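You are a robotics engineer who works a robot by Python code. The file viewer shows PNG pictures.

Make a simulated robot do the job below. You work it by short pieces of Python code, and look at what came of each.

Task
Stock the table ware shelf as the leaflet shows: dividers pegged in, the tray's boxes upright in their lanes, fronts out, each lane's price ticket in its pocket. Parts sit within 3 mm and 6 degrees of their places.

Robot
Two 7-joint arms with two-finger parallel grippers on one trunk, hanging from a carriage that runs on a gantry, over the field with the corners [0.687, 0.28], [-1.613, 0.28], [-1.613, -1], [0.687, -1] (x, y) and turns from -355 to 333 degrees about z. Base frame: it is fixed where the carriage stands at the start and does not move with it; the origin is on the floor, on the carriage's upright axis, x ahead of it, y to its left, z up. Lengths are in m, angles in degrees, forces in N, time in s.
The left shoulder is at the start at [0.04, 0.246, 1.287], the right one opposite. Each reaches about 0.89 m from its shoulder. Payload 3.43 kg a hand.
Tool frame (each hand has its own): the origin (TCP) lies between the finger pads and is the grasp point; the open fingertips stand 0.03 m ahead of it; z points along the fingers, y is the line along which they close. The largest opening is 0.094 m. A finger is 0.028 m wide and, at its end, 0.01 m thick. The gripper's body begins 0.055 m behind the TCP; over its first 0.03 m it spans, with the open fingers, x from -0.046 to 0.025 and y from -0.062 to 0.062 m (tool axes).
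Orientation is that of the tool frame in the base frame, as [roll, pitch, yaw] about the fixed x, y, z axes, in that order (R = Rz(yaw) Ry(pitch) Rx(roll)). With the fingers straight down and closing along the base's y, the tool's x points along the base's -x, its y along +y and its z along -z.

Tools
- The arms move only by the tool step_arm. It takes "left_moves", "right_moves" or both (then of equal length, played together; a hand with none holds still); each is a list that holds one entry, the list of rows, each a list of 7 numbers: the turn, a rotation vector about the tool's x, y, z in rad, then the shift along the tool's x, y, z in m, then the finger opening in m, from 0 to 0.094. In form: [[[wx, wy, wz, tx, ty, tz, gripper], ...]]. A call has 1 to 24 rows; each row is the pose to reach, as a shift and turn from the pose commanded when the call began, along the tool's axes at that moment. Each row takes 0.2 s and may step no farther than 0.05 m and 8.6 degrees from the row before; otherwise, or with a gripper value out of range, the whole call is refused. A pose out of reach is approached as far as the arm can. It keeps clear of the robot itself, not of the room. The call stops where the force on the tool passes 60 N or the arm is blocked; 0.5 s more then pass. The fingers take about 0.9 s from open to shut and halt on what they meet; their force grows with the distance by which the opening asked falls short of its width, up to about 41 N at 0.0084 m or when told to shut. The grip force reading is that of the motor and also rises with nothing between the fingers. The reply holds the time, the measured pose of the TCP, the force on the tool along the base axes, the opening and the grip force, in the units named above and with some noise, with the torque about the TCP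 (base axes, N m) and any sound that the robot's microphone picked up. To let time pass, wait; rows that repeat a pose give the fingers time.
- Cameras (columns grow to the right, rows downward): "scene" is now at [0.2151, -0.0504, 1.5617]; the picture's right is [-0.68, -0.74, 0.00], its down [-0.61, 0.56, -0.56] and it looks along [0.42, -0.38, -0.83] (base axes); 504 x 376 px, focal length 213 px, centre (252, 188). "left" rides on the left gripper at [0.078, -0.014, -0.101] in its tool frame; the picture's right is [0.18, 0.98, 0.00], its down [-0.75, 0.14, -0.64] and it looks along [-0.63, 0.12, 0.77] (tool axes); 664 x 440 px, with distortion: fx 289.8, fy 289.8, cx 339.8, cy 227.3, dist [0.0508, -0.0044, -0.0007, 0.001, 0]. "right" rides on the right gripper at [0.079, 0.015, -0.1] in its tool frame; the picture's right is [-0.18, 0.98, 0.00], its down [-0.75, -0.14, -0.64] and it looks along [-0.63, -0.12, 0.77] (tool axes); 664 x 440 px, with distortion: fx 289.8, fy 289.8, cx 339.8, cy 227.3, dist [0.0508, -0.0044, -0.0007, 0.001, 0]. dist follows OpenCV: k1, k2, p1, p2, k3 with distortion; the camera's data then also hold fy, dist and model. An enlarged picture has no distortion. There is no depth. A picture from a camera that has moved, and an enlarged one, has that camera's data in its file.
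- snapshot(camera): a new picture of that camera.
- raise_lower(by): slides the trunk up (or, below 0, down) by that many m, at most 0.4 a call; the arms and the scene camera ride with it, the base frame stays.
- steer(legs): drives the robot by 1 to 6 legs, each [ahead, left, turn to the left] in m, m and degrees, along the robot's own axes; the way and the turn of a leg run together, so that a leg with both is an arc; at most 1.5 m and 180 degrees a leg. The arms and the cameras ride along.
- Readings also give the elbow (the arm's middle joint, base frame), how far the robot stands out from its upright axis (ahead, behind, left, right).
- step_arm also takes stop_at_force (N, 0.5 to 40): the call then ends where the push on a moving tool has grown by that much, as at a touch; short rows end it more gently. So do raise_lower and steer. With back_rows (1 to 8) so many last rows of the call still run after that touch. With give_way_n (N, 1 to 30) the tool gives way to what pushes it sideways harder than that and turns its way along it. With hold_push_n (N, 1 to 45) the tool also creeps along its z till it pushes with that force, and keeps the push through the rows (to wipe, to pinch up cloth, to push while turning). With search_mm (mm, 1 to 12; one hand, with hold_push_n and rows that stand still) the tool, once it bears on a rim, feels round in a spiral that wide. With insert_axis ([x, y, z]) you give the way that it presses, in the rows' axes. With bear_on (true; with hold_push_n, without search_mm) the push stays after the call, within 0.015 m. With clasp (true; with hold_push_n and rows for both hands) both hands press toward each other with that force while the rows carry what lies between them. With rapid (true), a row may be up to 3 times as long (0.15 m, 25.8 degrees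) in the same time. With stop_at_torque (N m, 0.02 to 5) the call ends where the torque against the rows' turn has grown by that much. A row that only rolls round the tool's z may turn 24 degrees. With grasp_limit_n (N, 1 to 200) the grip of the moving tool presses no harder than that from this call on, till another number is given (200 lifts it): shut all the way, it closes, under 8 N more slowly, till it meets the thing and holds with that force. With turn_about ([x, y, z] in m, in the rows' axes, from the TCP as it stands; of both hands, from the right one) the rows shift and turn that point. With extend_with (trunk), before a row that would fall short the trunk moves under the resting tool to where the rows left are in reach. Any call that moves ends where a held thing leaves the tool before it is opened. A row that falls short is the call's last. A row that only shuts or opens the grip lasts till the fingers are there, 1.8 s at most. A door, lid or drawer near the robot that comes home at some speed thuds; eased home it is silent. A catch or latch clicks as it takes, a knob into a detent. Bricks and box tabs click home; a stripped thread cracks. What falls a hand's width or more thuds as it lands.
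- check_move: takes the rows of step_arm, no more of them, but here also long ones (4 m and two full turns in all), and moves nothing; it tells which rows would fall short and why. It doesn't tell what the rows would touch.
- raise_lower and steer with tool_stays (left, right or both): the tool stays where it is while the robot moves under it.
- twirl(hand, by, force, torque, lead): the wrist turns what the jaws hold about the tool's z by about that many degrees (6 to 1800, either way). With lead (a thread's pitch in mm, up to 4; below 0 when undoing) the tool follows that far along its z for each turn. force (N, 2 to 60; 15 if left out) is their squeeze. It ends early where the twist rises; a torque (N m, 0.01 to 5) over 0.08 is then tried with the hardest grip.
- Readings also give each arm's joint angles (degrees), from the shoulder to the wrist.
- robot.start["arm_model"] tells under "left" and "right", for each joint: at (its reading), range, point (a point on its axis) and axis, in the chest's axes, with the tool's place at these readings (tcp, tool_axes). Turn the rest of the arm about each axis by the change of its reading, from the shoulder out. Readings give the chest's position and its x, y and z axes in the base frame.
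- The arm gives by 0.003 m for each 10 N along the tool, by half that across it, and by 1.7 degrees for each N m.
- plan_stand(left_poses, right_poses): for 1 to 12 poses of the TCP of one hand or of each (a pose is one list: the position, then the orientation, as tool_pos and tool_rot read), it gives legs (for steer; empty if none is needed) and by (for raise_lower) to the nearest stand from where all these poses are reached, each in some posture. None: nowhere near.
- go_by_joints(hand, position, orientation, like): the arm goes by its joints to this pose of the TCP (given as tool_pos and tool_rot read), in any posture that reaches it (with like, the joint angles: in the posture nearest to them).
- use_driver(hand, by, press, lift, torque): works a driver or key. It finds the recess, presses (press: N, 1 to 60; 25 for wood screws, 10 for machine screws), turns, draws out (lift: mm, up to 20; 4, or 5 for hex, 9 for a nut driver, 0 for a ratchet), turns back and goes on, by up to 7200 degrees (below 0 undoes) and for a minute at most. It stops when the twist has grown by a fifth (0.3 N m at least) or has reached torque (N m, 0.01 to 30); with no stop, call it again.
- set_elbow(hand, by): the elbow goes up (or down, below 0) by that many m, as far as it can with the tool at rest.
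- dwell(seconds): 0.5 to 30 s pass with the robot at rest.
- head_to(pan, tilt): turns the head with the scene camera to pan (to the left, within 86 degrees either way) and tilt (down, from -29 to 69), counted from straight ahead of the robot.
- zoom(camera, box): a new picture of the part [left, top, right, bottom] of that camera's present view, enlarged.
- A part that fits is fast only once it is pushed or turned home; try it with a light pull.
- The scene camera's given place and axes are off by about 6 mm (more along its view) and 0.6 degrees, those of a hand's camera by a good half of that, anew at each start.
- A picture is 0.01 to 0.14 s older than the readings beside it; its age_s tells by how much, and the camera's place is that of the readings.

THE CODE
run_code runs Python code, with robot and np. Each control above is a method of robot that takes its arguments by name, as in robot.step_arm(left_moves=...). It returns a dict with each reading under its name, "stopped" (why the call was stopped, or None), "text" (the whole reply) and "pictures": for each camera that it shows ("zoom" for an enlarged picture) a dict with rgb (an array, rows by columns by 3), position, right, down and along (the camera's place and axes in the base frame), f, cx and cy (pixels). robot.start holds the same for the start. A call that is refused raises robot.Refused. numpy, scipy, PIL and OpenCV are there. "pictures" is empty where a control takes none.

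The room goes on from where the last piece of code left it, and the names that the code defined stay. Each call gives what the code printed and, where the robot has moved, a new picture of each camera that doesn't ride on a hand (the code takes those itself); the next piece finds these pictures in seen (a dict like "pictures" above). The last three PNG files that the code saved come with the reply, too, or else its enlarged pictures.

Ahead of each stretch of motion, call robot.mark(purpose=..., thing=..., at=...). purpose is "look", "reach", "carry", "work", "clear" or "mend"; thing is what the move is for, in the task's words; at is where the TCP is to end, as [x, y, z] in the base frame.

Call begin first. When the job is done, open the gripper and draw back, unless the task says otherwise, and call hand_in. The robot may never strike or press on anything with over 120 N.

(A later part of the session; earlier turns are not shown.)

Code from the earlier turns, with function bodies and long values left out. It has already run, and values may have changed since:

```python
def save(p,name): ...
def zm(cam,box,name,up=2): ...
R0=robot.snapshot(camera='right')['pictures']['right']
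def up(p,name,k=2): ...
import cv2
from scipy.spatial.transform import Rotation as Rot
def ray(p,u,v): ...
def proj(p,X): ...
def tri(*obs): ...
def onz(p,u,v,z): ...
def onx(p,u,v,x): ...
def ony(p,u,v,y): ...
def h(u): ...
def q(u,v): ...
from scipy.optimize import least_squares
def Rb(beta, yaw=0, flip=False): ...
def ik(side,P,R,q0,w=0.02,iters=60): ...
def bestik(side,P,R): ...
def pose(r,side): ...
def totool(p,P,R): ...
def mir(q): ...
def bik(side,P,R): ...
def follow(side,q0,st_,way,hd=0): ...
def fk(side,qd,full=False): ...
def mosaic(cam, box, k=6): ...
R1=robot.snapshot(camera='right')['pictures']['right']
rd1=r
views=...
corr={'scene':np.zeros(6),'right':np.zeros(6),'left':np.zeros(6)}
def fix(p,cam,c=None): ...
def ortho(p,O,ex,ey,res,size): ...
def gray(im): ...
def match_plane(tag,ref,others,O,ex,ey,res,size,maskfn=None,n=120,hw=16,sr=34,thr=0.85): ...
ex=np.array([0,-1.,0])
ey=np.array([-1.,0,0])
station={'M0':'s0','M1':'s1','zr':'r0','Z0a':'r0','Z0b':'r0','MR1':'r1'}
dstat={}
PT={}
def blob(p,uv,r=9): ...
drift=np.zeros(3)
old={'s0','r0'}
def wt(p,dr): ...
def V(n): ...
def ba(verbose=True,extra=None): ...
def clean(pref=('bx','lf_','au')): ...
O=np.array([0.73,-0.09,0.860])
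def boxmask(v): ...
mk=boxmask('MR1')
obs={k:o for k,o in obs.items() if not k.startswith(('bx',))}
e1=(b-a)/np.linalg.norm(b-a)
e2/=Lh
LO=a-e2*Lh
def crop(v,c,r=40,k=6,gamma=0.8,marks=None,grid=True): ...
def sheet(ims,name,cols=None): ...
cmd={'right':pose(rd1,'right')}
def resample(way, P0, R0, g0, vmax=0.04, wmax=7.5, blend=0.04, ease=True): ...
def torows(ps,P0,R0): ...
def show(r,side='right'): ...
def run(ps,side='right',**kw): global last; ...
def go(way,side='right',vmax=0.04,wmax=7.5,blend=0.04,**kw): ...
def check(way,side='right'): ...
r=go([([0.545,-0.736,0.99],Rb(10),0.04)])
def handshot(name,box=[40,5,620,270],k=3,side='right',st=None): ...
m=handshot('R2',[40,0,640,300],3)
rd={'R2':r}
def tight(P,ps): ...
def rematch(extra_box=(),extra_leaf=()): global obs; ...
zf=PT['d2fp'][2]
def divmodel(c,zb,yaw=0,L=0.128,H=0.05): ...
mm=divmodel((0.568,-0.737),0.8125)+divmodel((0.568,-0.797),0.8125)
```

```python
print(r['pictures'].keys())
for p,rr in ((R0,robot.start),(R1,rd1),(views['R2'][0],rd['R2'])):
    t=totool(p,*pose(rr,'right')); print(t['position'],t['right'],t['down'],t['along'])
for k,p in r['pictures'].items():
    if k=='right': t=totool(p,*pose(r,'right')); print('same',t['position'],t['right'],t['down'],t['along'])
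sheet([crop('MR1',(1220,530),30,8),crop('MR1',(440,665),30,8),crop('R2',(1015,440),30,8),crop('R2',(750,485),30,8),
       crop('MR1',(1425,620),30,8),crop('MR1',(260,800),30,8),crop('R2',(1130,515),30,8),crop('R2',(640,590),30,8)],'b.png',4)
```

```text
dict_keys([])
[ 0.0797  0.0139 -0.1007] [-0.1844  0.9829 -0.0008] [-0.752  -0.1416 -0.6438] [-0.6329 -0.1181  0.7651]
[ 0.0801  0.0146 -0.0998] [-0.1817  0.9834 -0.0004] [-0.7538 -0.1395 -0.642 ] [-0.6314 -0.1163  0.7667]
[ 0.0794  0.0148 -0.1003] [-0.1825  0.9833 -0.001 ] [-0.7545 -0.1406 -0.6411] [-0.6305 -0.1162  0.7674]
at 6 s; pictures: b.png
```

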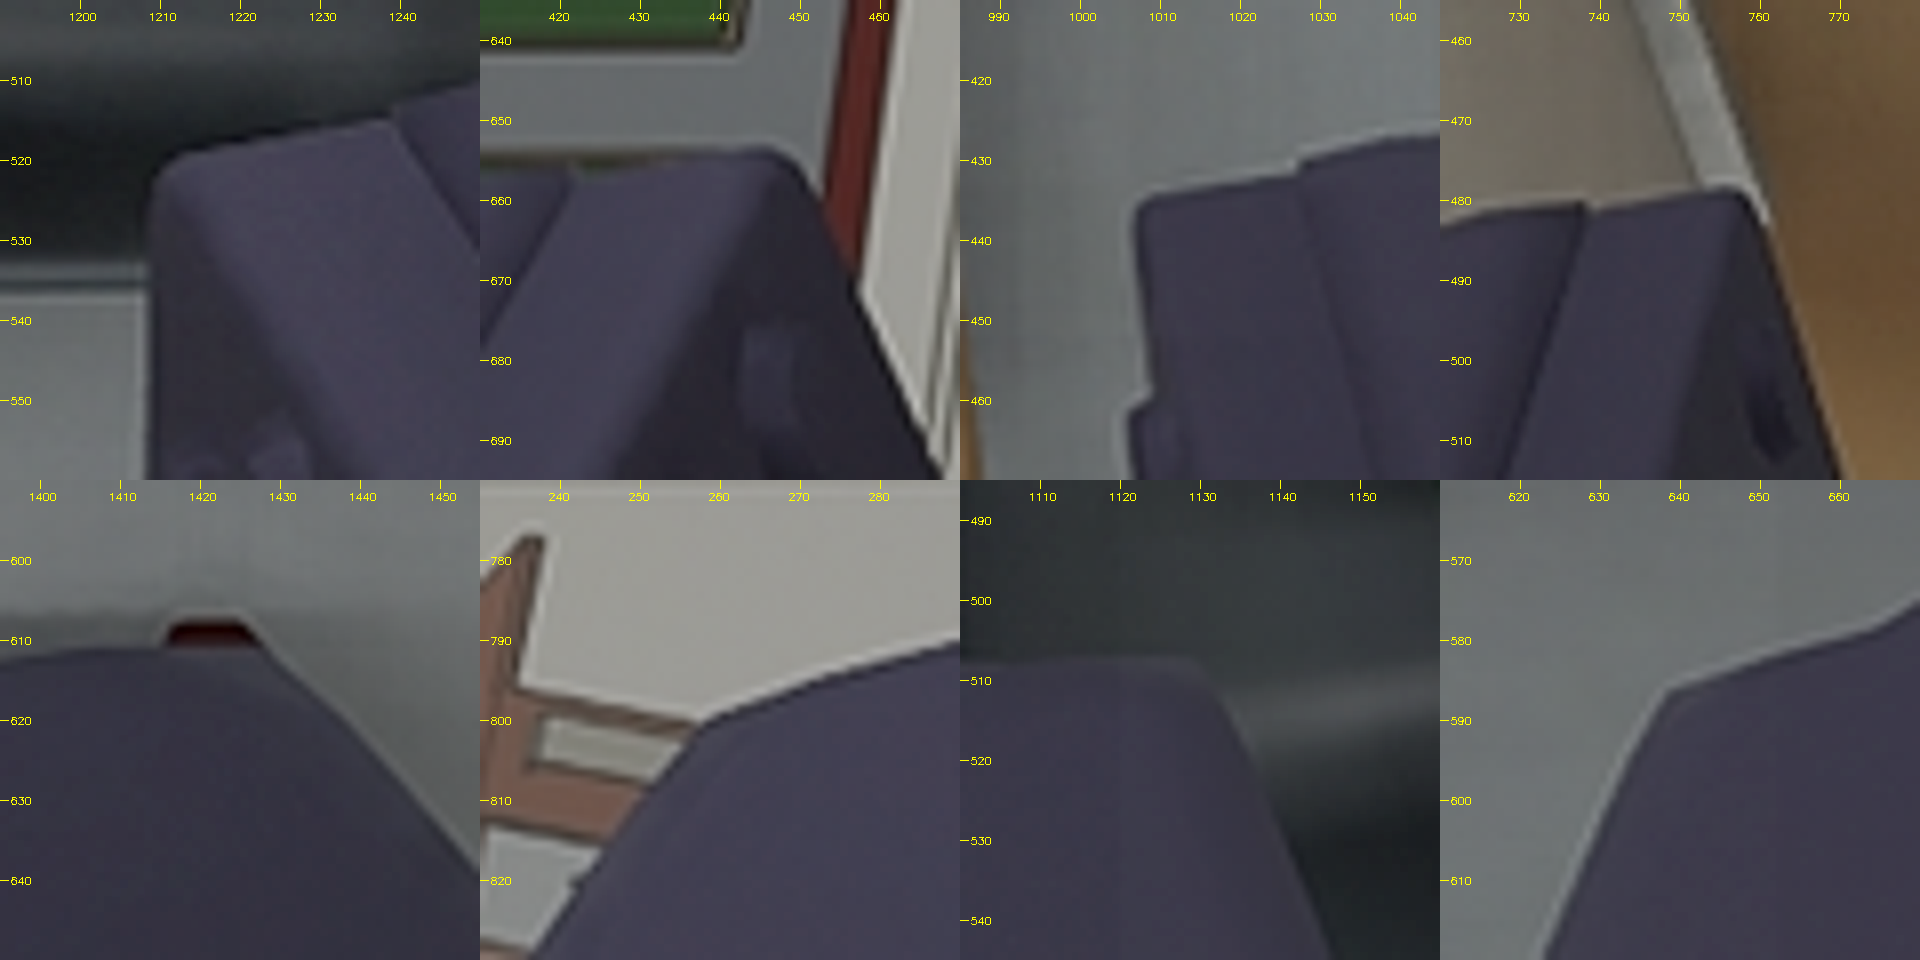

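```python
BA_SRC='''
def ba(verbose=True):
    names=[k for k,o in obs.items() if len({station[v] for v in o})>=2]
    cams=['scene','right']; sts=sorted(set(station.values()))
    byv={v:[(i,obs[k][v]) for i,k in enumerate(names) if v in obs[k]] for v in views}
    byv={v:(np.array([a for a,b in l]),np.array([b for a,b in l],float)) for v,l in byv.items() if l}
    def solve(x):
        c={cam:x[6*i:6*i+6] for i,cam in enumerate(cams)}; d={s:x[12+6*i:18+6*i] for i,s in enumerate(sts)}
        A=np.zeros((len(names),3,3));b=np.zeros((len(names),3));ps={}
        for v,(idx,uv) in byv.items():
            p=fix(views[v][0],views[v][1],c[views[v][1]]+d[station[v]]); ps[v]=p
            D=p['along']+((uv[:,0]-p['cx'])/p['f'])[:,None]*p['right']+((uv[:,1]-p['cy'])/p['f'])[:,None]*p['down']
            D/=np.linalg.norm(D,axis=1)[:,None]
            w=(p['f']/1000)**2/np.sum((X0[idx]-p['position'])**2,1)
            M=(np.eye(3)-D[:,:,None]*D[:,None,:])*w[:,None,None]
            A[idx]+=M;b[idx]+=M@p['position']
        return np.linalg.solve(A,b[...,None])[...,0],ps,c,d
    X0=np.array([tri(*[(V(v),*uv) for v,uv in obs[k].items()])[0] for k in names])
    def res(x):
        X,ps,c,d=solve(x); r=[]
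        for v,(idx,uv) in byv.items():
            e=(proj(ps[v],X[idx])-uv).ravel()/0.6; r.append(e/(1+(e/1.5)**2)**0.35)
        r.append(c['scene']/np.r_[.005,.005,.008,[.008]*3]); r.append(c['right']/np.r_[.003,.003,.004,[.005]*3])
        for s in sts: r.append(d[s]/np.r_[[.0004]*3,[.001]*3])
        r.append(fingerres(c['right'])[0])
        P=dict(zip(names,X))
        for f in priors: r.append(np.atleast_1d(f(P)))
        return np.concatenate(r)
    x0=np.r_[np.concatenate([corr[c] for c in cams]),np.concatenate([dstat.get(s,np.zeros(6)) for s in sts])]
    s=least_squares(res,x0,x_scale=1e-3,max_nfev=25)
    X,ps,c,d=solve(s.x); corr.update(c); dstat.update(d); PT.update(dict(zip(names,X)))
    bad=[]
    for v,(idx,uv) in byv.items():
        e=np.linalg.norm(proj(ps[v],X[idx])-uv,axis=1)
        if verbose: print(v,len(idx),'med',np.median(e).round(2),'max',e.max().round(1),(d[station[v]]*1000).round(1))
        bad+=[(names[i],v,round(float(ee),1)) for i,ee in zip(idx,e) if ee>2]
    sd=np.sqrt(np.diag(np.linalg.inv(s.jac.T@s.jac)))
    if verbose:
        for i,k in enumerate(cams): print(k,(corr[k]*1000).round(1),'+-',(sd[6*i:6*i+6]*1000).round(1))
        print('fingers',fingerres(corr['right']))
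    return bad
'''
exec(BA_SRC); priors=[]
NOM=dict(position=np.array([0.0794,0.0146,-0.1002]),right=np.array([-0.1829,0.9831,-0.0005]),down=np.array([-0.7534,-0.1405,-0.6423]),along=np.array([-0.6316,-0.1170,0.7664]))
def intool(v,c=None):
    p=dict(views[v][0] if isinstance(v,str) else v); p.update(NOM); return fix(p,'right',c)
fing={'seam':[('MR1',.0941,1,(1239,515)),('MR1',.0941,-1,(421.5,656.5)),('R2',.040,1,(1027,431.5)),('R2',.040,-1,(738.5,480.5))],
      'step':[('MR1',.0941,1,(1428,611)),('MR1',.0941,-1,(257,800.5)),('R2',.040,1,(1131,508.5)),('R2',.040,-1,(638.5,586.5))]}
def fingerres(c):
    r=[];Xs=[]
    for k,l in fing.items():
        o=[]
        for v,g,s,uv in l:
            p=intool(v,c); Mi=np.array([1,s,1]); p['position']=p['position']*Mi-[0,g/2,0]
            for kk in('right','down','along'): p[kk]=p[kk]*Mi
            o.append((p,*uv))
        X,_=tri(*o); Xs.append(X)
        for p,u,w in o: r+=list((proj(p,X)[0]-[u,w])/(1.0 if k=='seam' else 2.0))
        if k=='seam': r+=[(X[0]-0.013)/0.001,(X[2]-0.029)/0.001]
    return np.array(r),Xs
hs=['hF%d'%i for i in range(1,6)]+['hB%d'%i for i in range(1,6)]
ba()
for k in ('hF2','hB2','hF4','hB4','rkFR','rkBL','lfBL','d2fp','d2fm','d1bp','d1tb'): print(k,PT[k])
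print('top line d1',[onz(V('R2'),*uv,0.862) for uv in [(823,90),(920,535)]])
```

```text
M0 272 med 0.04 max 1.6 [-0.1  0.1  0.1 -0.1 -0.   0. ]
M1 275 med 0.05 max 1.5 [ 0.1 -0.1 -0.1  0.1  0.3  0. ]
zr 1 med 0.47 max 0.5 [ 0.  -0.4 -0.2  1.9  0.  -0.4]
Z0a 60 med 0.05 max 0.3 [ 0.  -0.4 -0.2  1.9  0.  -0.4]
Z0b 24 med 0.07 max 0.3 [ 0.  -0.4 -0.2  1.9  0.  -0.4]
MR1 200 med 0.07 max 2.2 [-0.1  0.1  0.3 -1.2  0.1 -0.3]
R2 29 med 0.08 max 0.3 [ 0.1  0.3 -0.1 -0.4 -0.2  0.8]
scene [ 3.9 -2.2  7.5 -2.5 15.6  4. ] +- [1.2 1.2 1.2 1.4 1.6 1.5]
right [ 1.   6.   0.5  4.9 -0.9 -1.5] +- [0.3 0.9 1.  1.5 1.5 1.1]
fingers (array([ 0.0291, -0.1557,  0.1028,  0.0673, -0.1197, -0.478 ,  0.0173,  0.5175,  0.4964,  0.5247,  0.4605,  0.3769,  0.301 , -0.2052, -0.2776, -0.3593, -0.1458,
        0.214 ]), [array([0.0135, 0.0041, 0.0295]), array([0.0135, 0.0147, 0.0005])])
hF2 [ 0.7864 -0.3372  0.921 ]
hB2 [ 0.8616 -0.3372  0.9207]
hF4 [ 0.7865 -0.4052  0.9207]
hB4 [ 0.8614 -0.4052  0.9209]
rkFR [ 0.4862 -0.929   0.8149]
rkBL [ 0.6552 -0.7146  0.817 ]
lfBL [ 0.7165 -0.5483  0.8058]
d2fp [ 0.5058 -0.7946  0.8217]
d2fm [ 0.5064 -0.8032  0.8173]
d1bp [ 0.6362 -0.7354  0.8193]
d1tb [ 0.6361 -0.7394  0.8634]
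top line d1 [array([ 0.5108, -0.7402,  0.862 ]), array([ 0.6357, -0.7393,  0.862 ])]
at 6 s; pictures: none, as the robot has not moved
```

```python
RD=Rb(20)
G1=np.array([0.571,-0.7395,0.861])
check([(G1,RD,.03),(G1+[0,0,.15],RD,0),([.80,-.337,1.03],RD,0),([.824,-.337,.965],RD,0)])
r=go([(G1+[-0.006,0,0.04],RD,0.03),(G1,RD,0.024)],vmax=0.03,blend=0.03)
m=handshot('R3',[40,0,640,300],3); save(m,'r.png'); rd['R3']=r
```

```text
every row is in reach
t 8.4 stop None P [ 0.5708 -0.7397  0.862 ] beta 20.1 yaw 0.4 roll 0.2 F [-0.5, -0.2, -0.4] T [0.04, -0.03, 0.01] gap 0.029 0.2 q [  7  88 -57  95 -21 -10 101] el [ 0.3  -0.79  1.33]
    ["right joints allow a turn about the tool's z of: [70.0, -270.0]"]
at 8 s; pictures: scene, r.png
```

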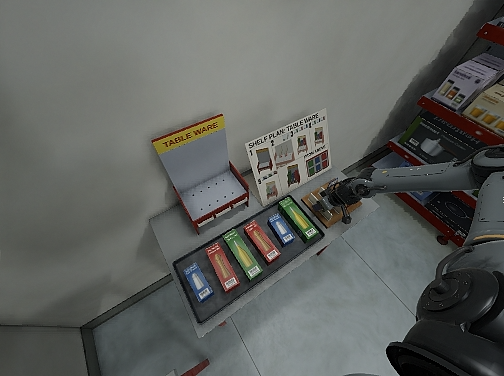

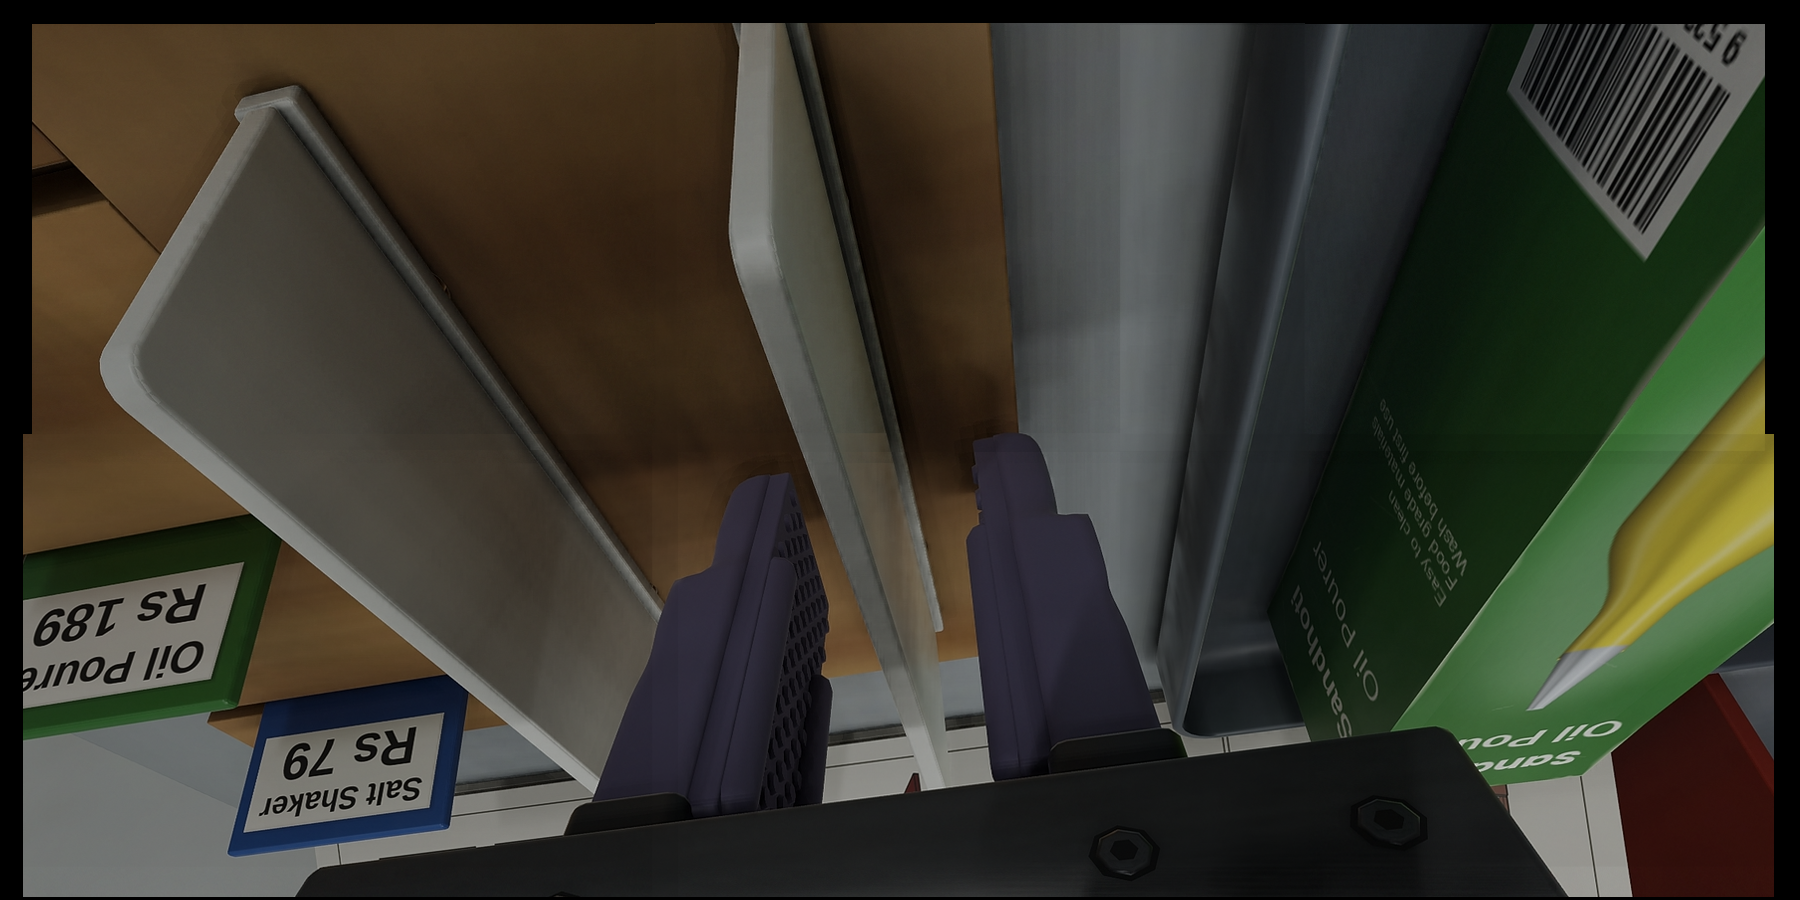

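```python
obs['d2fp']['R3']=(297,91); obs['d1bp']['R3']=(943,629); obs['d2fm']['R3']=(236,106)
print(ba(False))
for k in ('d2fp','d2fm','d1bp','hF2'): print(k,PT[k])
mm=divmodel((0.571,-0.7395),0.8165,L=.13)+divmodel((0.571,-0.7995),0.8165,L=.13)
sheet([crop('R3',(560,410),(470,400),2,marks=mm)],'b.png')
print(r['right_tool_pos'],cmd['right'][0])
```

```text
[('lfBL', 'MR1', 2.1)]
d2fp [ 0.5062 -0.7963  0.8171]
d2fm [ 0.5057 -0.8031  0.8188]
d1bp [ 0.6357 -0.7359  0.8192]
hF2 [ 0.7862 -0.3376  0.9203]
[0.5708, -0.7397, 0.862] [ 0.571  -0.7395  0.861 ]
at 8 s; pictures: b.png
```

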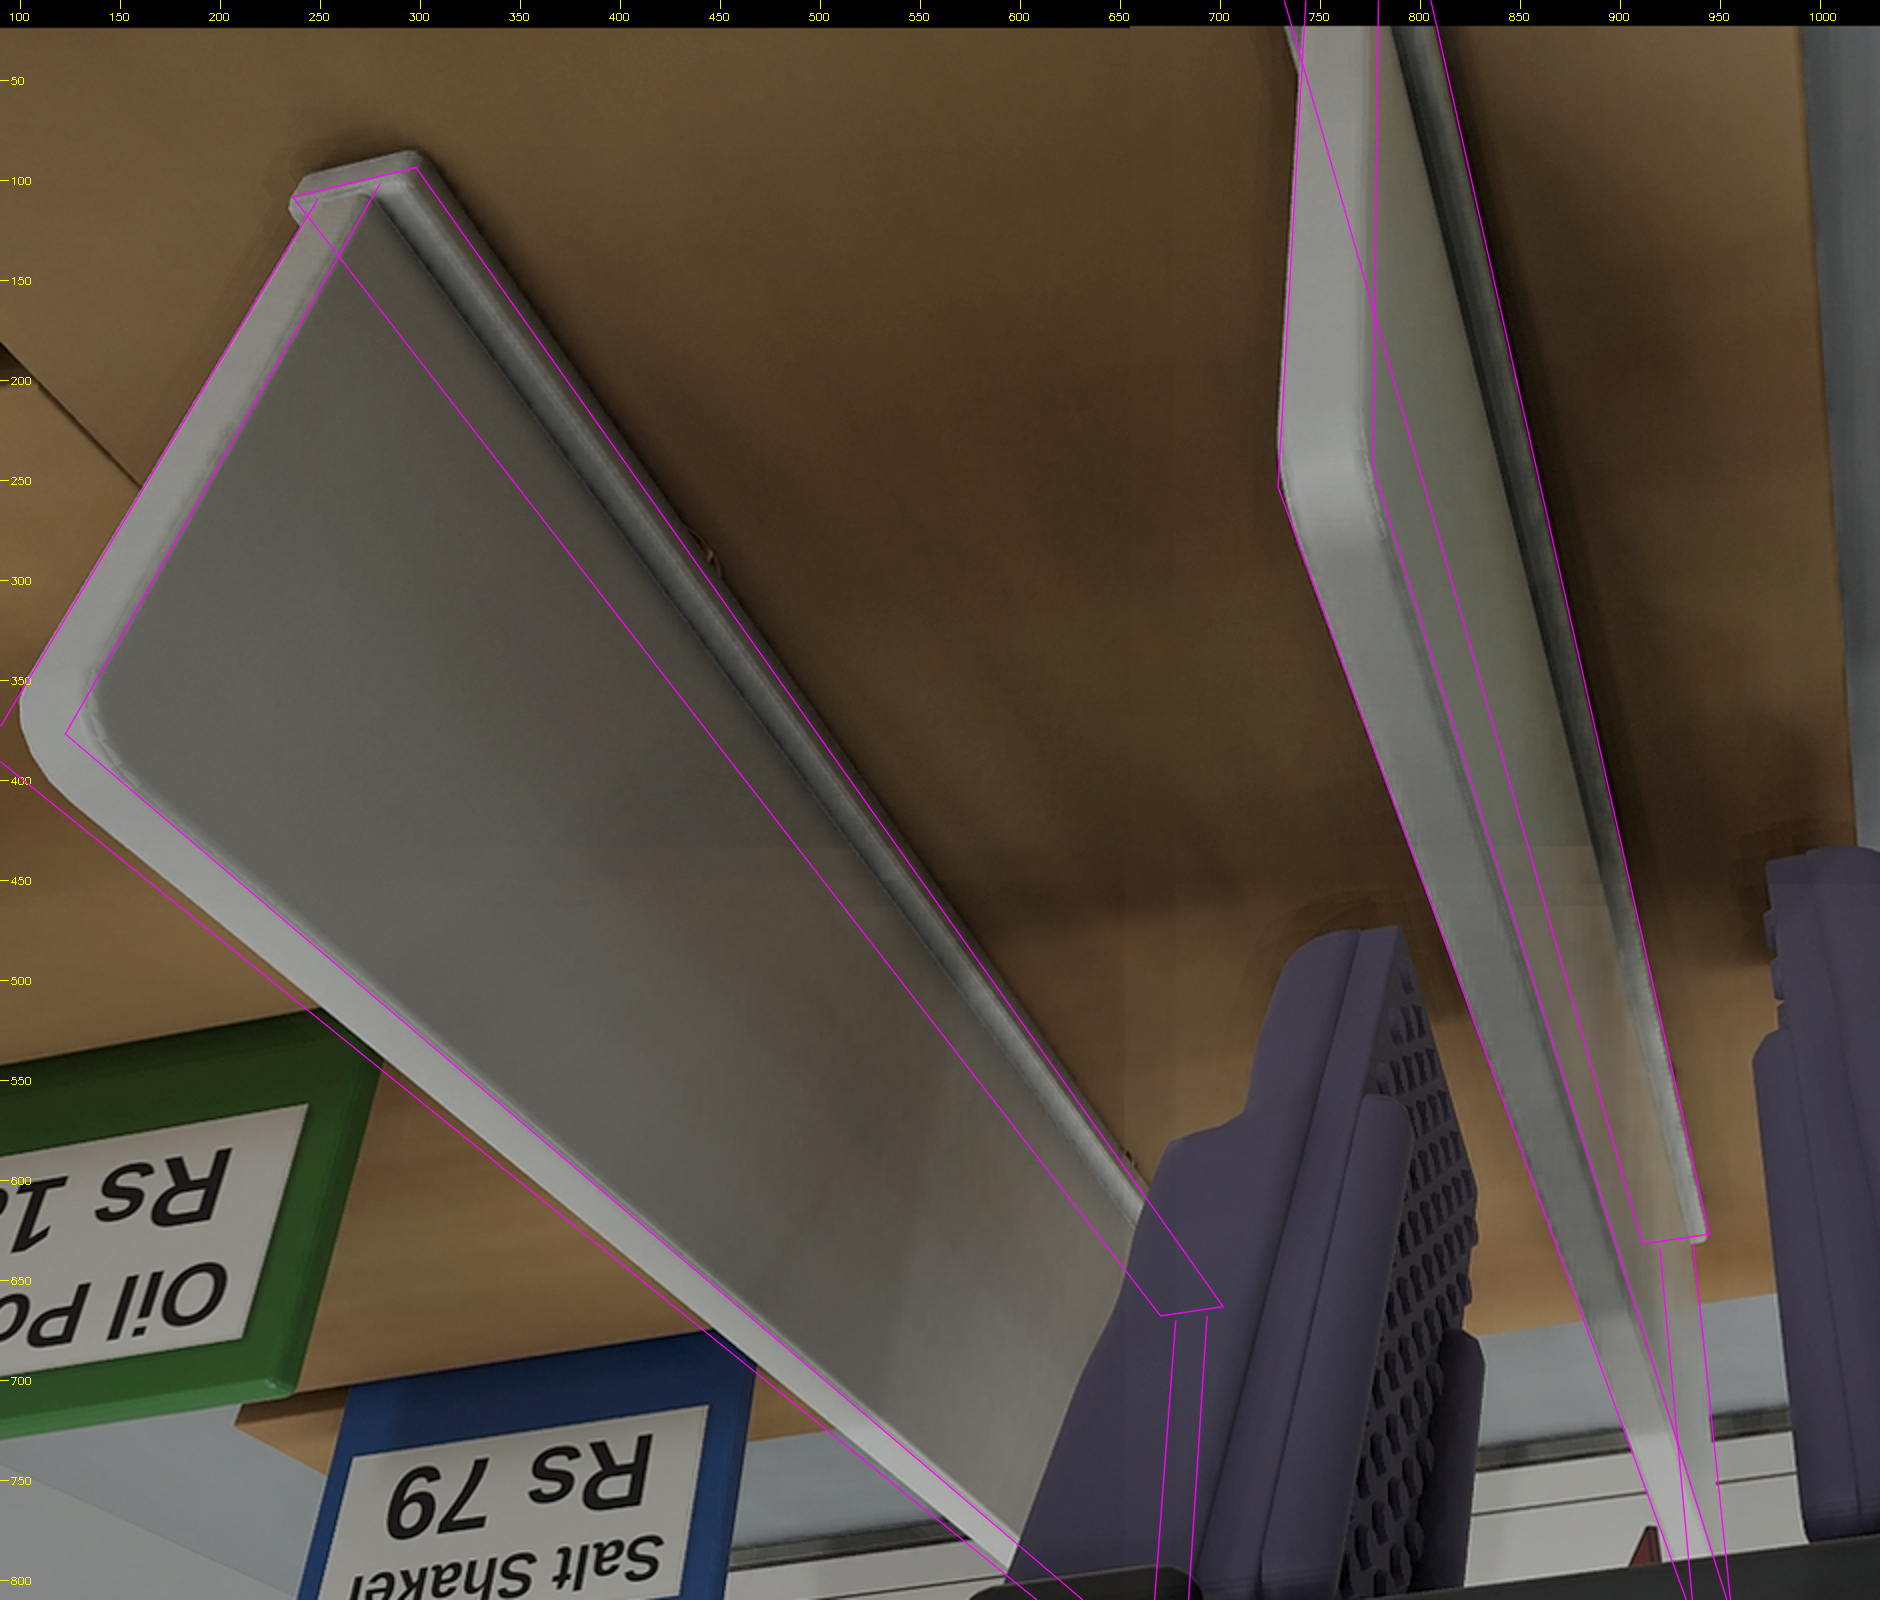

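```python
def setgrip(g,side='right',n=1,**kw):
    P,R=cmd[side]; return run([(P,R,g)]*n,side,**kw)
r=setgrip(0.0)
rd['grip1']=r; m=handshot('R3g',[200,0,480,300],4); 
robot.mark(purpose='carry',thing='first divider',at=[0.824,-0.3375,0.966])
r=go([(G1+[0,0,0.025],RD,0.0)],vmax=0.008,blend=0,stop_at_force=15)
```

```text
t 9.0 stop None P [ 0.5707 -0.74    0.862 ] beta 20.1 yaw 0.4 roll 0.2 F [-0.6, 0.3, 0.4] T [-0.05, -0.03, 0.02] gap 0.0071 40.7 q [  7  88 -57  95 -21 -10 101] el [ 0.3  -0.79  1.33]
    ["right joints allow a turn about the tool's z of: [70.0, -270.0]"]
t 10.5 stop None P [ 0.5732 -0.7394  0.8874] beta 20.1 yaw 0.4 roll 0.2 F [-0.2, -0.1, -0.1] T [0.02, 0.0, -0.01] gap 0.0074 41.1 q [  7  92 -56  99 -22 -10 103] el [ 0.3  -0.8   1.35]
    ["right joints allow a turn about the tool's z of: [70.0, -270.0]"]
at 10 s; pictures: scene, 092_zoom.png, 093_zoom.png, 094_zoom.png
```

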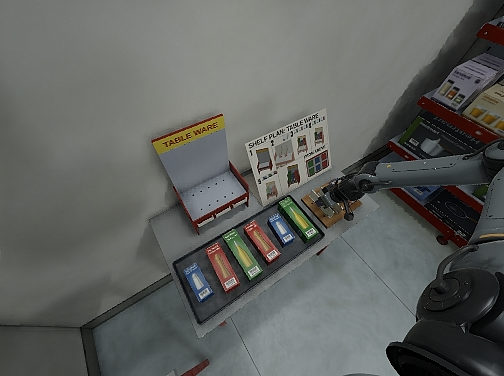

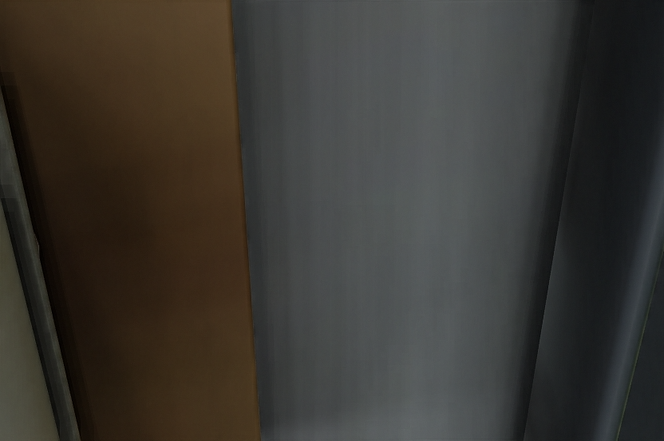

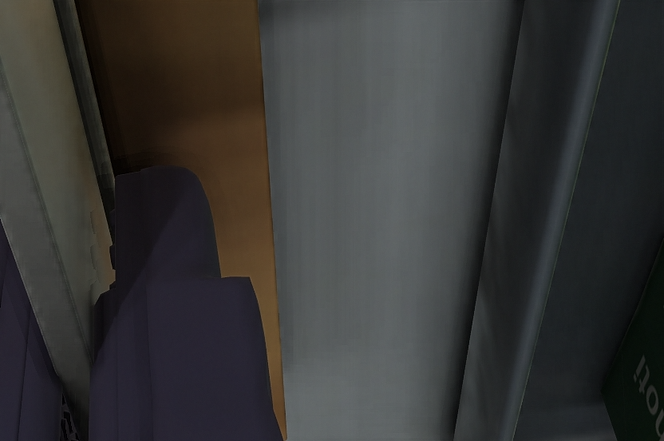

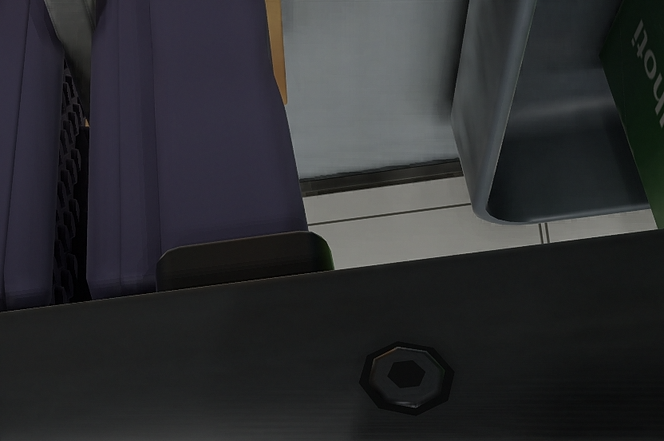

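```python
m=handshot('R4',[40,0,640,300],3); rd['R4']=r
def toolpose_from(v):
    p=views[v][0]; d=dstat.get(station[v],np.zeros(6)); p=fix(p,'right',d); n=fix(NOM,'right',np.zeros(6))
    Rw=np.stack([p['right'],p['down'],p['along']],1); Rn=np.stack([n['right'],n['down'],n['along']],1)
    R=Rw@Rn.T; return p['position']-R@n['position'],R
for v in('R2','R3','R3g','R4'): print(v,toolpose_from(v)[0])
a=crop('R4',(850,410),(250,400),1,grid=False); b=crop('R3g',(560,560),(330,540),1,grid=False); b=cv2.resize(b,None,fx=.75,fy=.75)
zz=robot.zoom(camera='scene',box=[300,170,384,233])['pictures']['zoom']
sheet([a,b,cv2.resize(np.asarray(zz['rgb']),None,fx=1.5,fy=1.5)],'b.png')
```

```text
R2 [ 0.5456 -0.735   0.9902]
R3 [ 0.5704 -0.7388  0.8617]
R3g [ 0.5701 -0.7394  0.8617]
R4 [ 0.5714 -0.7387  0.8862]
at 10 s; pictures: none, as the robot has not moved
```

View /workdir/runs/start0/b.png

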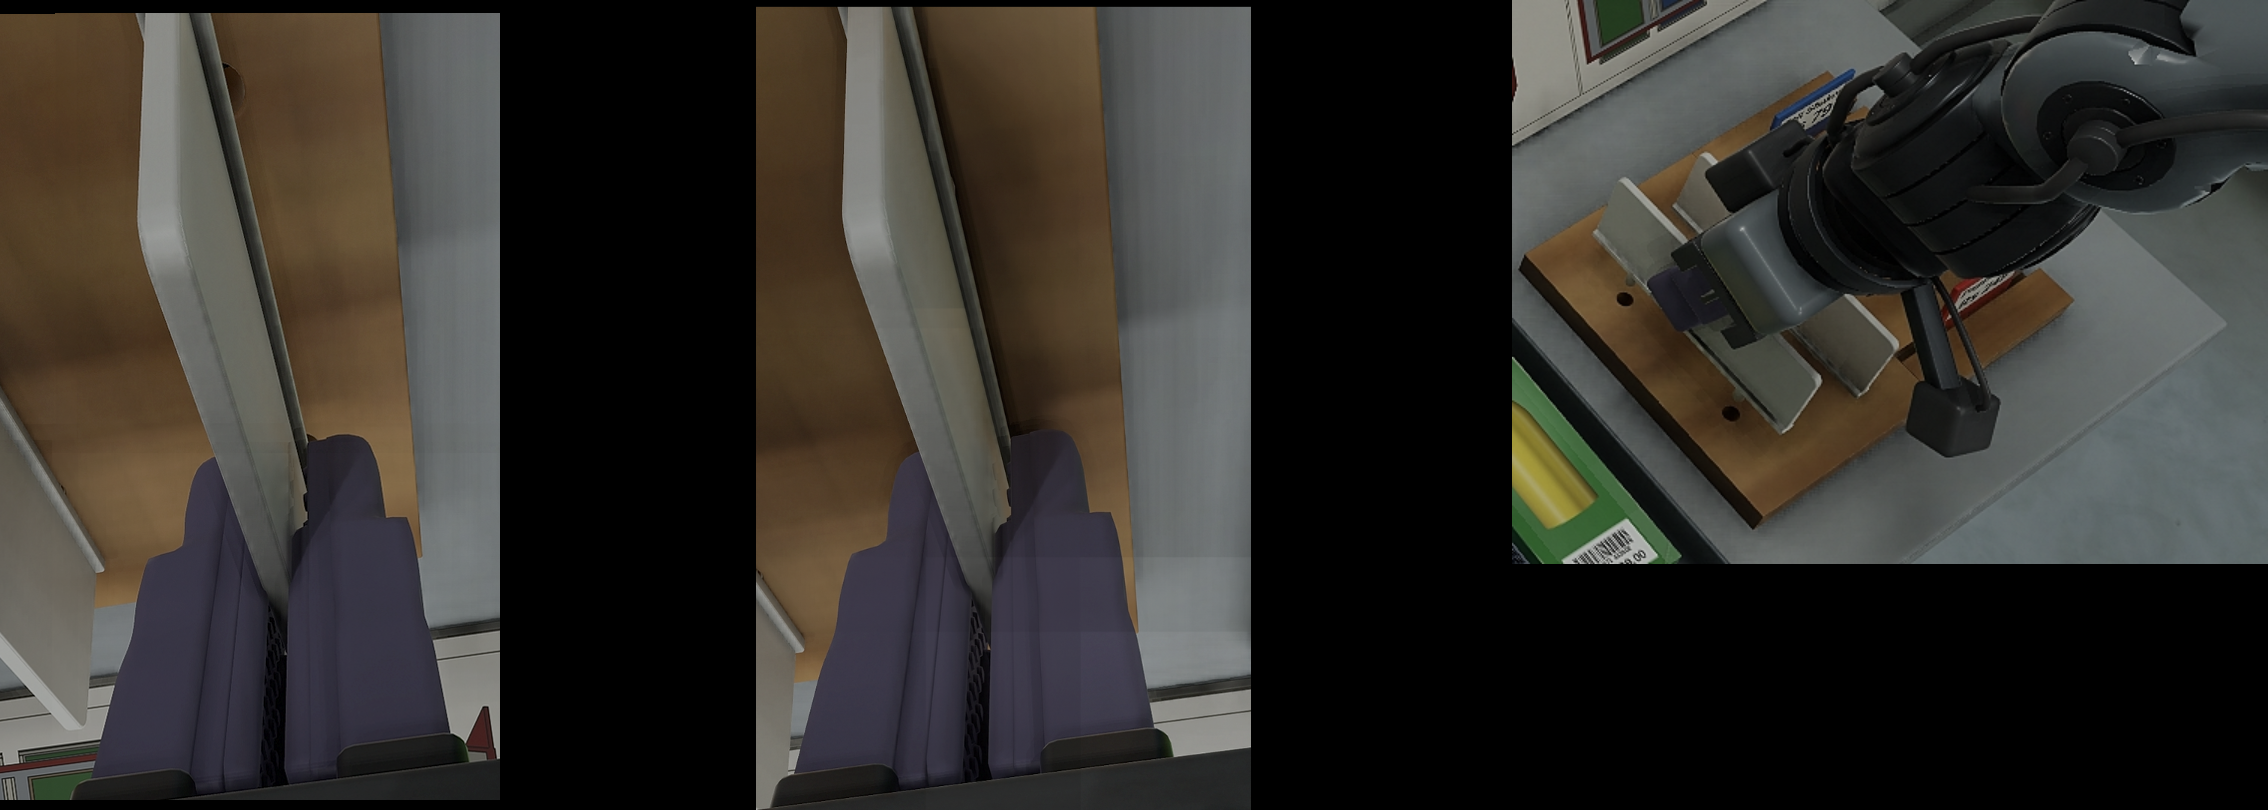

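```python
r=go([([0.575,-0.73,0.96],RD,0),([0.635,-0.48,1.025],RD,0),([0.77,-0.35,1.025],RD,0),([0.818,-0.3385,1.0],RD,0)],vmax=0.04,blend=0.05)
m=handshot('R5',[40,0,640,300],3); rd['R5']=r; save(m,'r.png')
S5=mosaic('scene',[160,140,270,240]); views['S5']=(S5,'scene'); station['S5']='s5'; up(S5,'s.png')
print(toolpose_from('R5')[0])
```

```text
t 14.1 stop None P [ 0.8184 -0.3389  1.    ] beta 19.8 yaw 0.2 roll 0.1 F [0.7, 0.2, -0.1] T [-0.02, -0.01, -0.03] gap 0.0074 41.1 q [ 75  30 -84  68 -68 -25 132] el [ 0.54 -0.55  1.29]
    ["right joints allow a turn about the tool's z of: [240.0, -330.0]"]
[ 0.8167 -0.3394  1.0006]
at 14 s; pictures: scene, r.png, s.png
```

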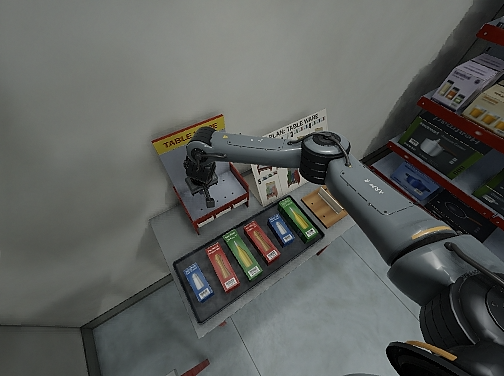

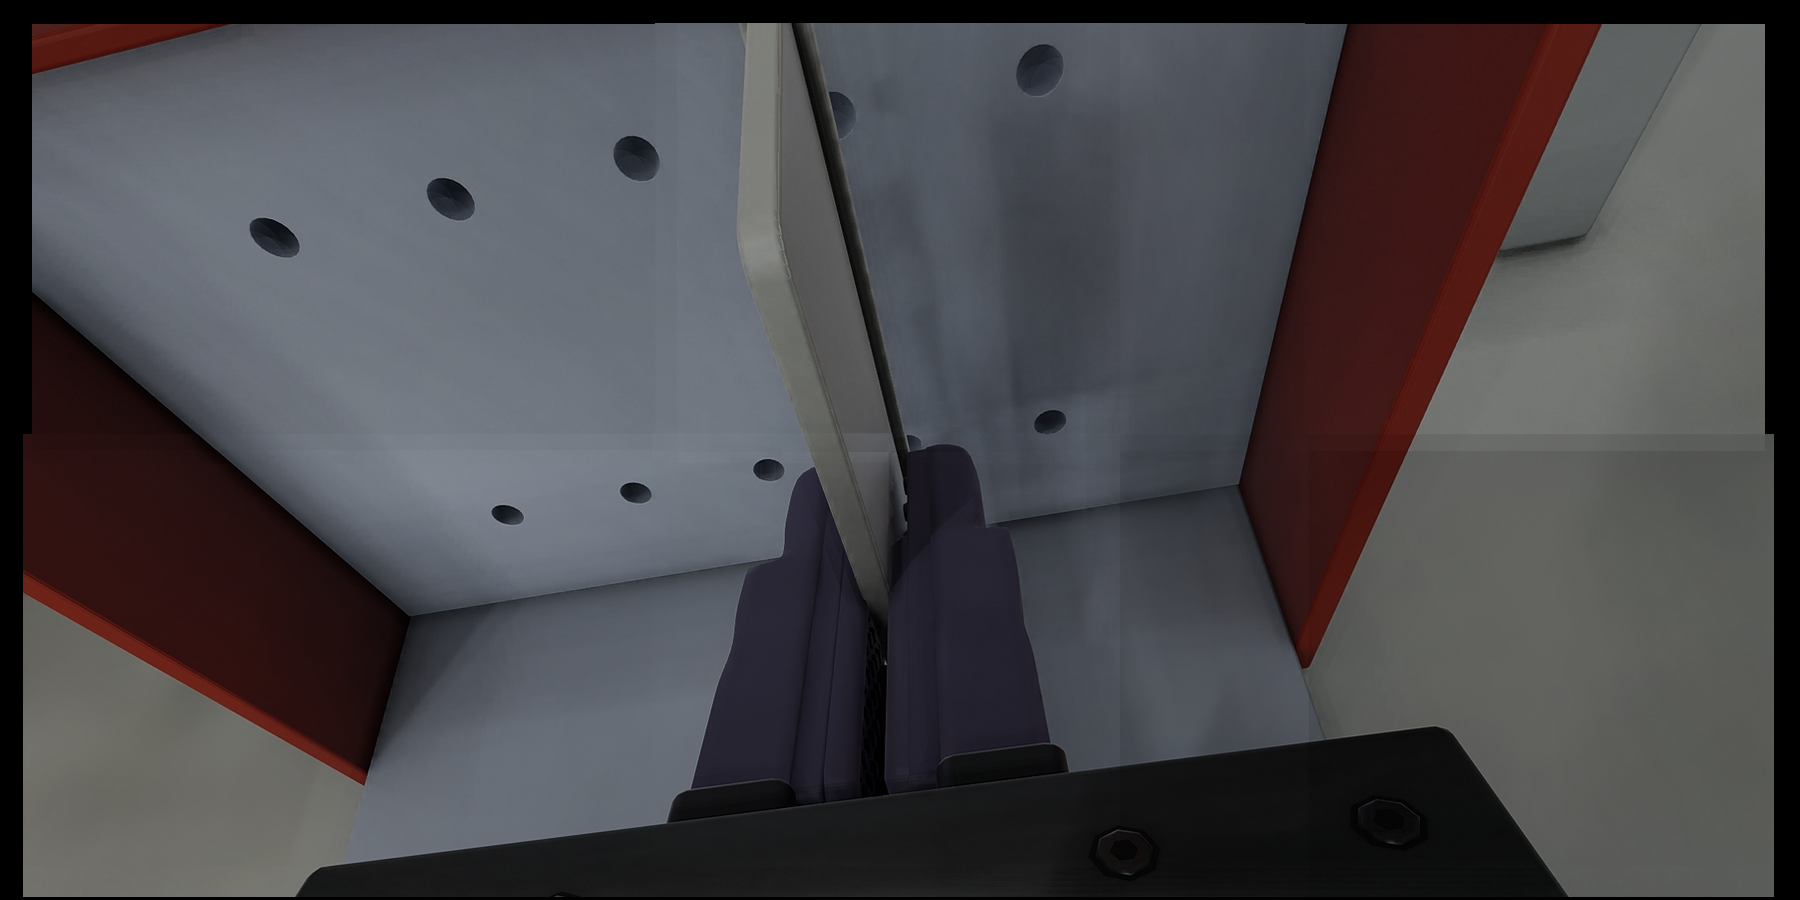

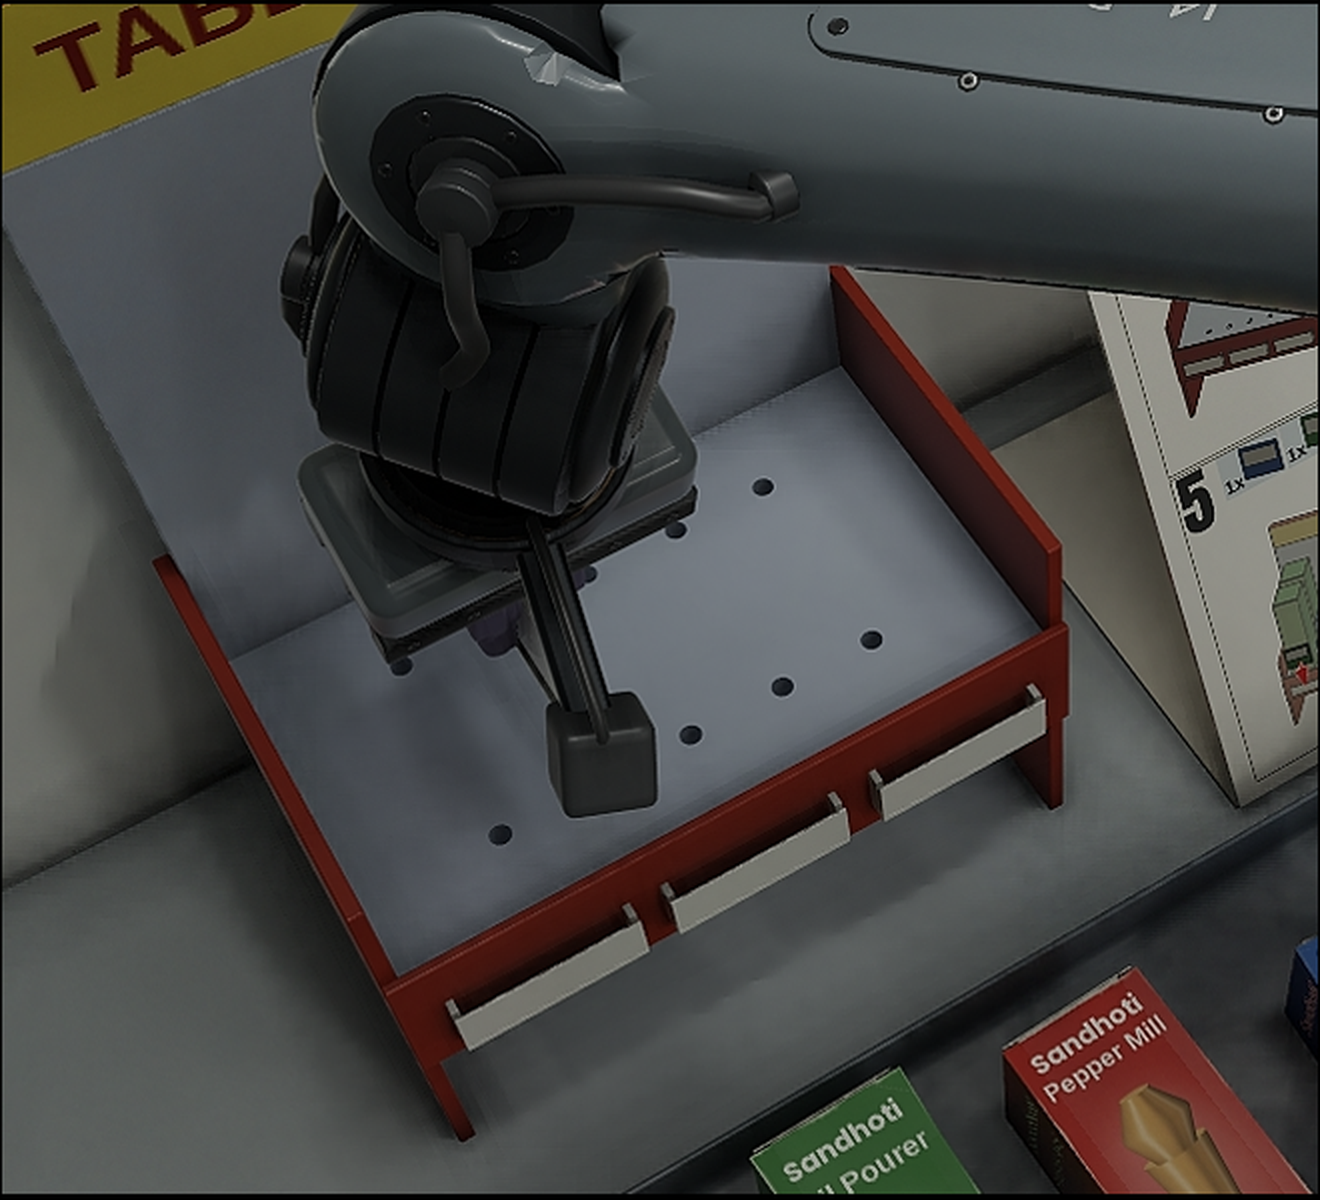

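```python
def ell(v,uv,r=34):
    p=views[v][0]; g=cv2.GaussianBlur(cv2.cvtColor(p['rgb'],cv2.COLOR_RGB2GRAY).astype(np.float32),(0,0),1.0)
    pts=[]
    for a in np.linspace(0,2*np.pi,60,endpoint=False):
        rr=np.arange(5,r,0.25); x=uv[0]-.5+rr*np.cos(a); y=uv[1]-.5+rr*np.sin(a)
        s=cv2.remap(g,x[None].astype(np.float32),y[None].astype(np.float32),cv2.INTER_LINEAR)[0]; d=np.gradient(s); i=np.argmax(d); pts.append((x[i]+.5,y[i]+.5))
    pts=np.float32(pts)
    for it in range(4):
        (cx,cy),(a,b),ang=cv2.fitEllipse(pts); Rr=Rot.from_euler('z',-ang,degrees=True).as_matrix()[:2,:2]
        q=(pts-[cx,cy])@Rr.T; e=np.abs(np.hypot(q[:,0]/(a/2),q[:,1]/(b/2))-1); pts=pts[e<=np.percentile(e,85)]
    return np.array([cx,cy]),a,b
for k,uv in dict(hF1=(1039.5,70),hF3=(636,158),hF4=(450.5,199),hF5=(274.5,237.5),hB1=(1050,421.5),hB3=(768.5,469.5),hB4=(635.5,492.5),hB5=(507.5,515)).items():
    c,a,b=ell('R5',uv,34 if 'F' in k else 22); print(k,c,round(a,1),round(b,1),'pred',proj(V('R5'),PT[k])[0]); obs[k]['R5']=c
obs['dkL']={'R5':(1239,485),'M1':(205,571)}; obs['dkR']={'R5':(410,616),'M1':(510,422),'M0':(469,437),'MR1':(1048,913)}
print(ba())
for k in hs+['dkL','dkR','d2fp','d1bp']: print(k,PT[k])
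for v in('R3','R3g','R5'): print(v,toolpose_from(v)[0],Rot.from_matrix(toolpose_from(v)[1]@RD.T).as_rotvec(degrees=True))
```

```text
hF1 [1039.7921   70.1433] 43.9 54.0 pred [1052.1878   76.8016]
hF3 [636.5325 158.5058] 40.3 49.9 pred [648.3277 165.4526]
hF4 [450.8336 199.1352] 35.6 53.0 pred [462.6562 206.0747]
hF5 [274.3649 237.744 ] 31.0 55.7 pred [286.3296 244.4796]
hB1 [1050.1637  422.1932] 23.2 32.5 pred [1059.1015  427.125 ]
hB3 [768.8623 470.0988] 21.8 30.5 pred [777.1011 475.0599]
hB4 [635.8212 492.9184] 19.9 31.6 pred [644.1009 497.7969]
hB5 [507.7187 514.9639] 18.5 32.7 pred [516.1673 519.6469]
M0 273 med 0.04 max 3.2 [-0.1  0.   0.1  0.1 -0.   0. ]
M1 277 med 0.04 max 5.4 [ 0.2 -0.1 -0.1 -0.1  0.3  0. ]
zr 1 med 0.5 max 0.5 [-0.1 -0.3  0.1  1.7 -0.3 -0.3]
Z0a 60 med 0.05 max 0.3 [-0.1 -0.3  0.1  1.7 -0.3 -0.3]
Z0b 24 med 0.06 max 0.3 [-0.1 -0.3  0.1  1.7 -0.3 -0.3]
MR1 201 med 0.07 max 3.8 [-0.2 -0.1  0.7 -1.   0.1  0. ]
R2 29 med 0.09 max 0.4 [-0.3  0.2 -0.5 -0.1 -0.9  0.4]
R3 3 med 0.1 max 0.3 [-0.1 -0.  -0.2  0.1 -0.  -0.1]
R5 10 med 0.07 max 2.9 [ 0.7  0.3  0.  -0.5  0.9 -0.2]
scene [ 2.8 -2.8  9.2 -2.8 18.   3.2] +- [0.9 1.1 1.  1.3 1.2 1.1]
right [ 1.5  6.7  1.1  6.3 -2.8 -2.4] +- [0.2 0.9 0.9 1.2 1.1 0.9]
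fingers (array([ 0.2801, -0.0567,  0.1711, -0.0757, -0.1926, -0.4163,  0.0201,  0.4696, -0.2051,  0.4984,  0.4739,  0.5365,  0.3686, -0.3591, -0.3325, -0.2842, -0.285 ,
        0.1745]), [array([0.0128, 0.0041, 0.0295]), array([0.0127, 0.0147, 0.0007])])
[('dkR', 'M0', 3.2), ('dkR', 'M1', 5.4), ('lfBL', 'MR1', 2.1), ('dkR', 'MR1', 3.8), ('dkR', 'R5', 2.9)]
hF1 [ 0.7865 -0.3047  0.9198]
hF2 [ 0.7862 -0.3385  0.9203]
hF3 [ 0.7862 -0.3725  0.9203]
hF4 [ 0.7863 -0.4065  0.9202]
hF5 [ 0.7862 -0.4404  0.9203]
hB1 [ 0.8616 -0.3047  0.9198]
hB2 [ 0.8614 -0.3386  0.9199]
hB3 [ 0.861  -0.3725  0.9203]
hB4 [ 0.8611 -0.4065  0.9202]
hB5 [ 0.8611 -0.4404  0.9202]
dkL [ 0.8905 -0.2581  0.923 ]
dkR [ 0.8858 -0.4834  0.9274]
d2fp [ 0.5065 -0.7965  0.8177]
d1bp [ 0.6358 -0.7363  0.8197]
R3 [ 0.5701 -0.7392  0.8618] [ 0.2116 -0.0811  0.234 ]
R3g [ 0.5701 -0.7394  0.8617] [ 0.205  -0.0844  0.2268]
R5 [ 0.8171 -0.3387  1.001 ] [-0.0106  0.0615  0.1515]
at 14 s; pictures: none, as the robot has not moved
```

```python
obs.pop('dkL');obs.pop('dkR')
T1=np.array([0.8237,-0.3383,0.9643])
r=go([(T1+[0,0,0.022],RD,0),(T1+[0,0,0.012],RD,0),(T1+[0,0,-0.002],RD,0)],vmax=0.005,blend=0.003,stop_at_force=10)
m=handshot('R6',[40,0,640,300],3); rd['R6']=r; save(m,'r.png'); print(toolpose_from('R6')[0])
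```

```text
t 16.2 stop None P [ 0.8244 -0.3381  0.9671] beta 20.1 yaw 0.2 roll 0.1 F [-3.2, -0.5, 5.1] T [-0.01, -0.19, -0.05] gap 0.0074 41.9 q [ 72  28 -86  63 -63 -25 128] el [ 0.54 -0.54  1.28]
    ["right joints allow a turn about the tool's z of: [230.0, -330.0]"]
[ 0.8234 -0.3368  0.9659]
at 16 s; pictures: scene, r.png
```

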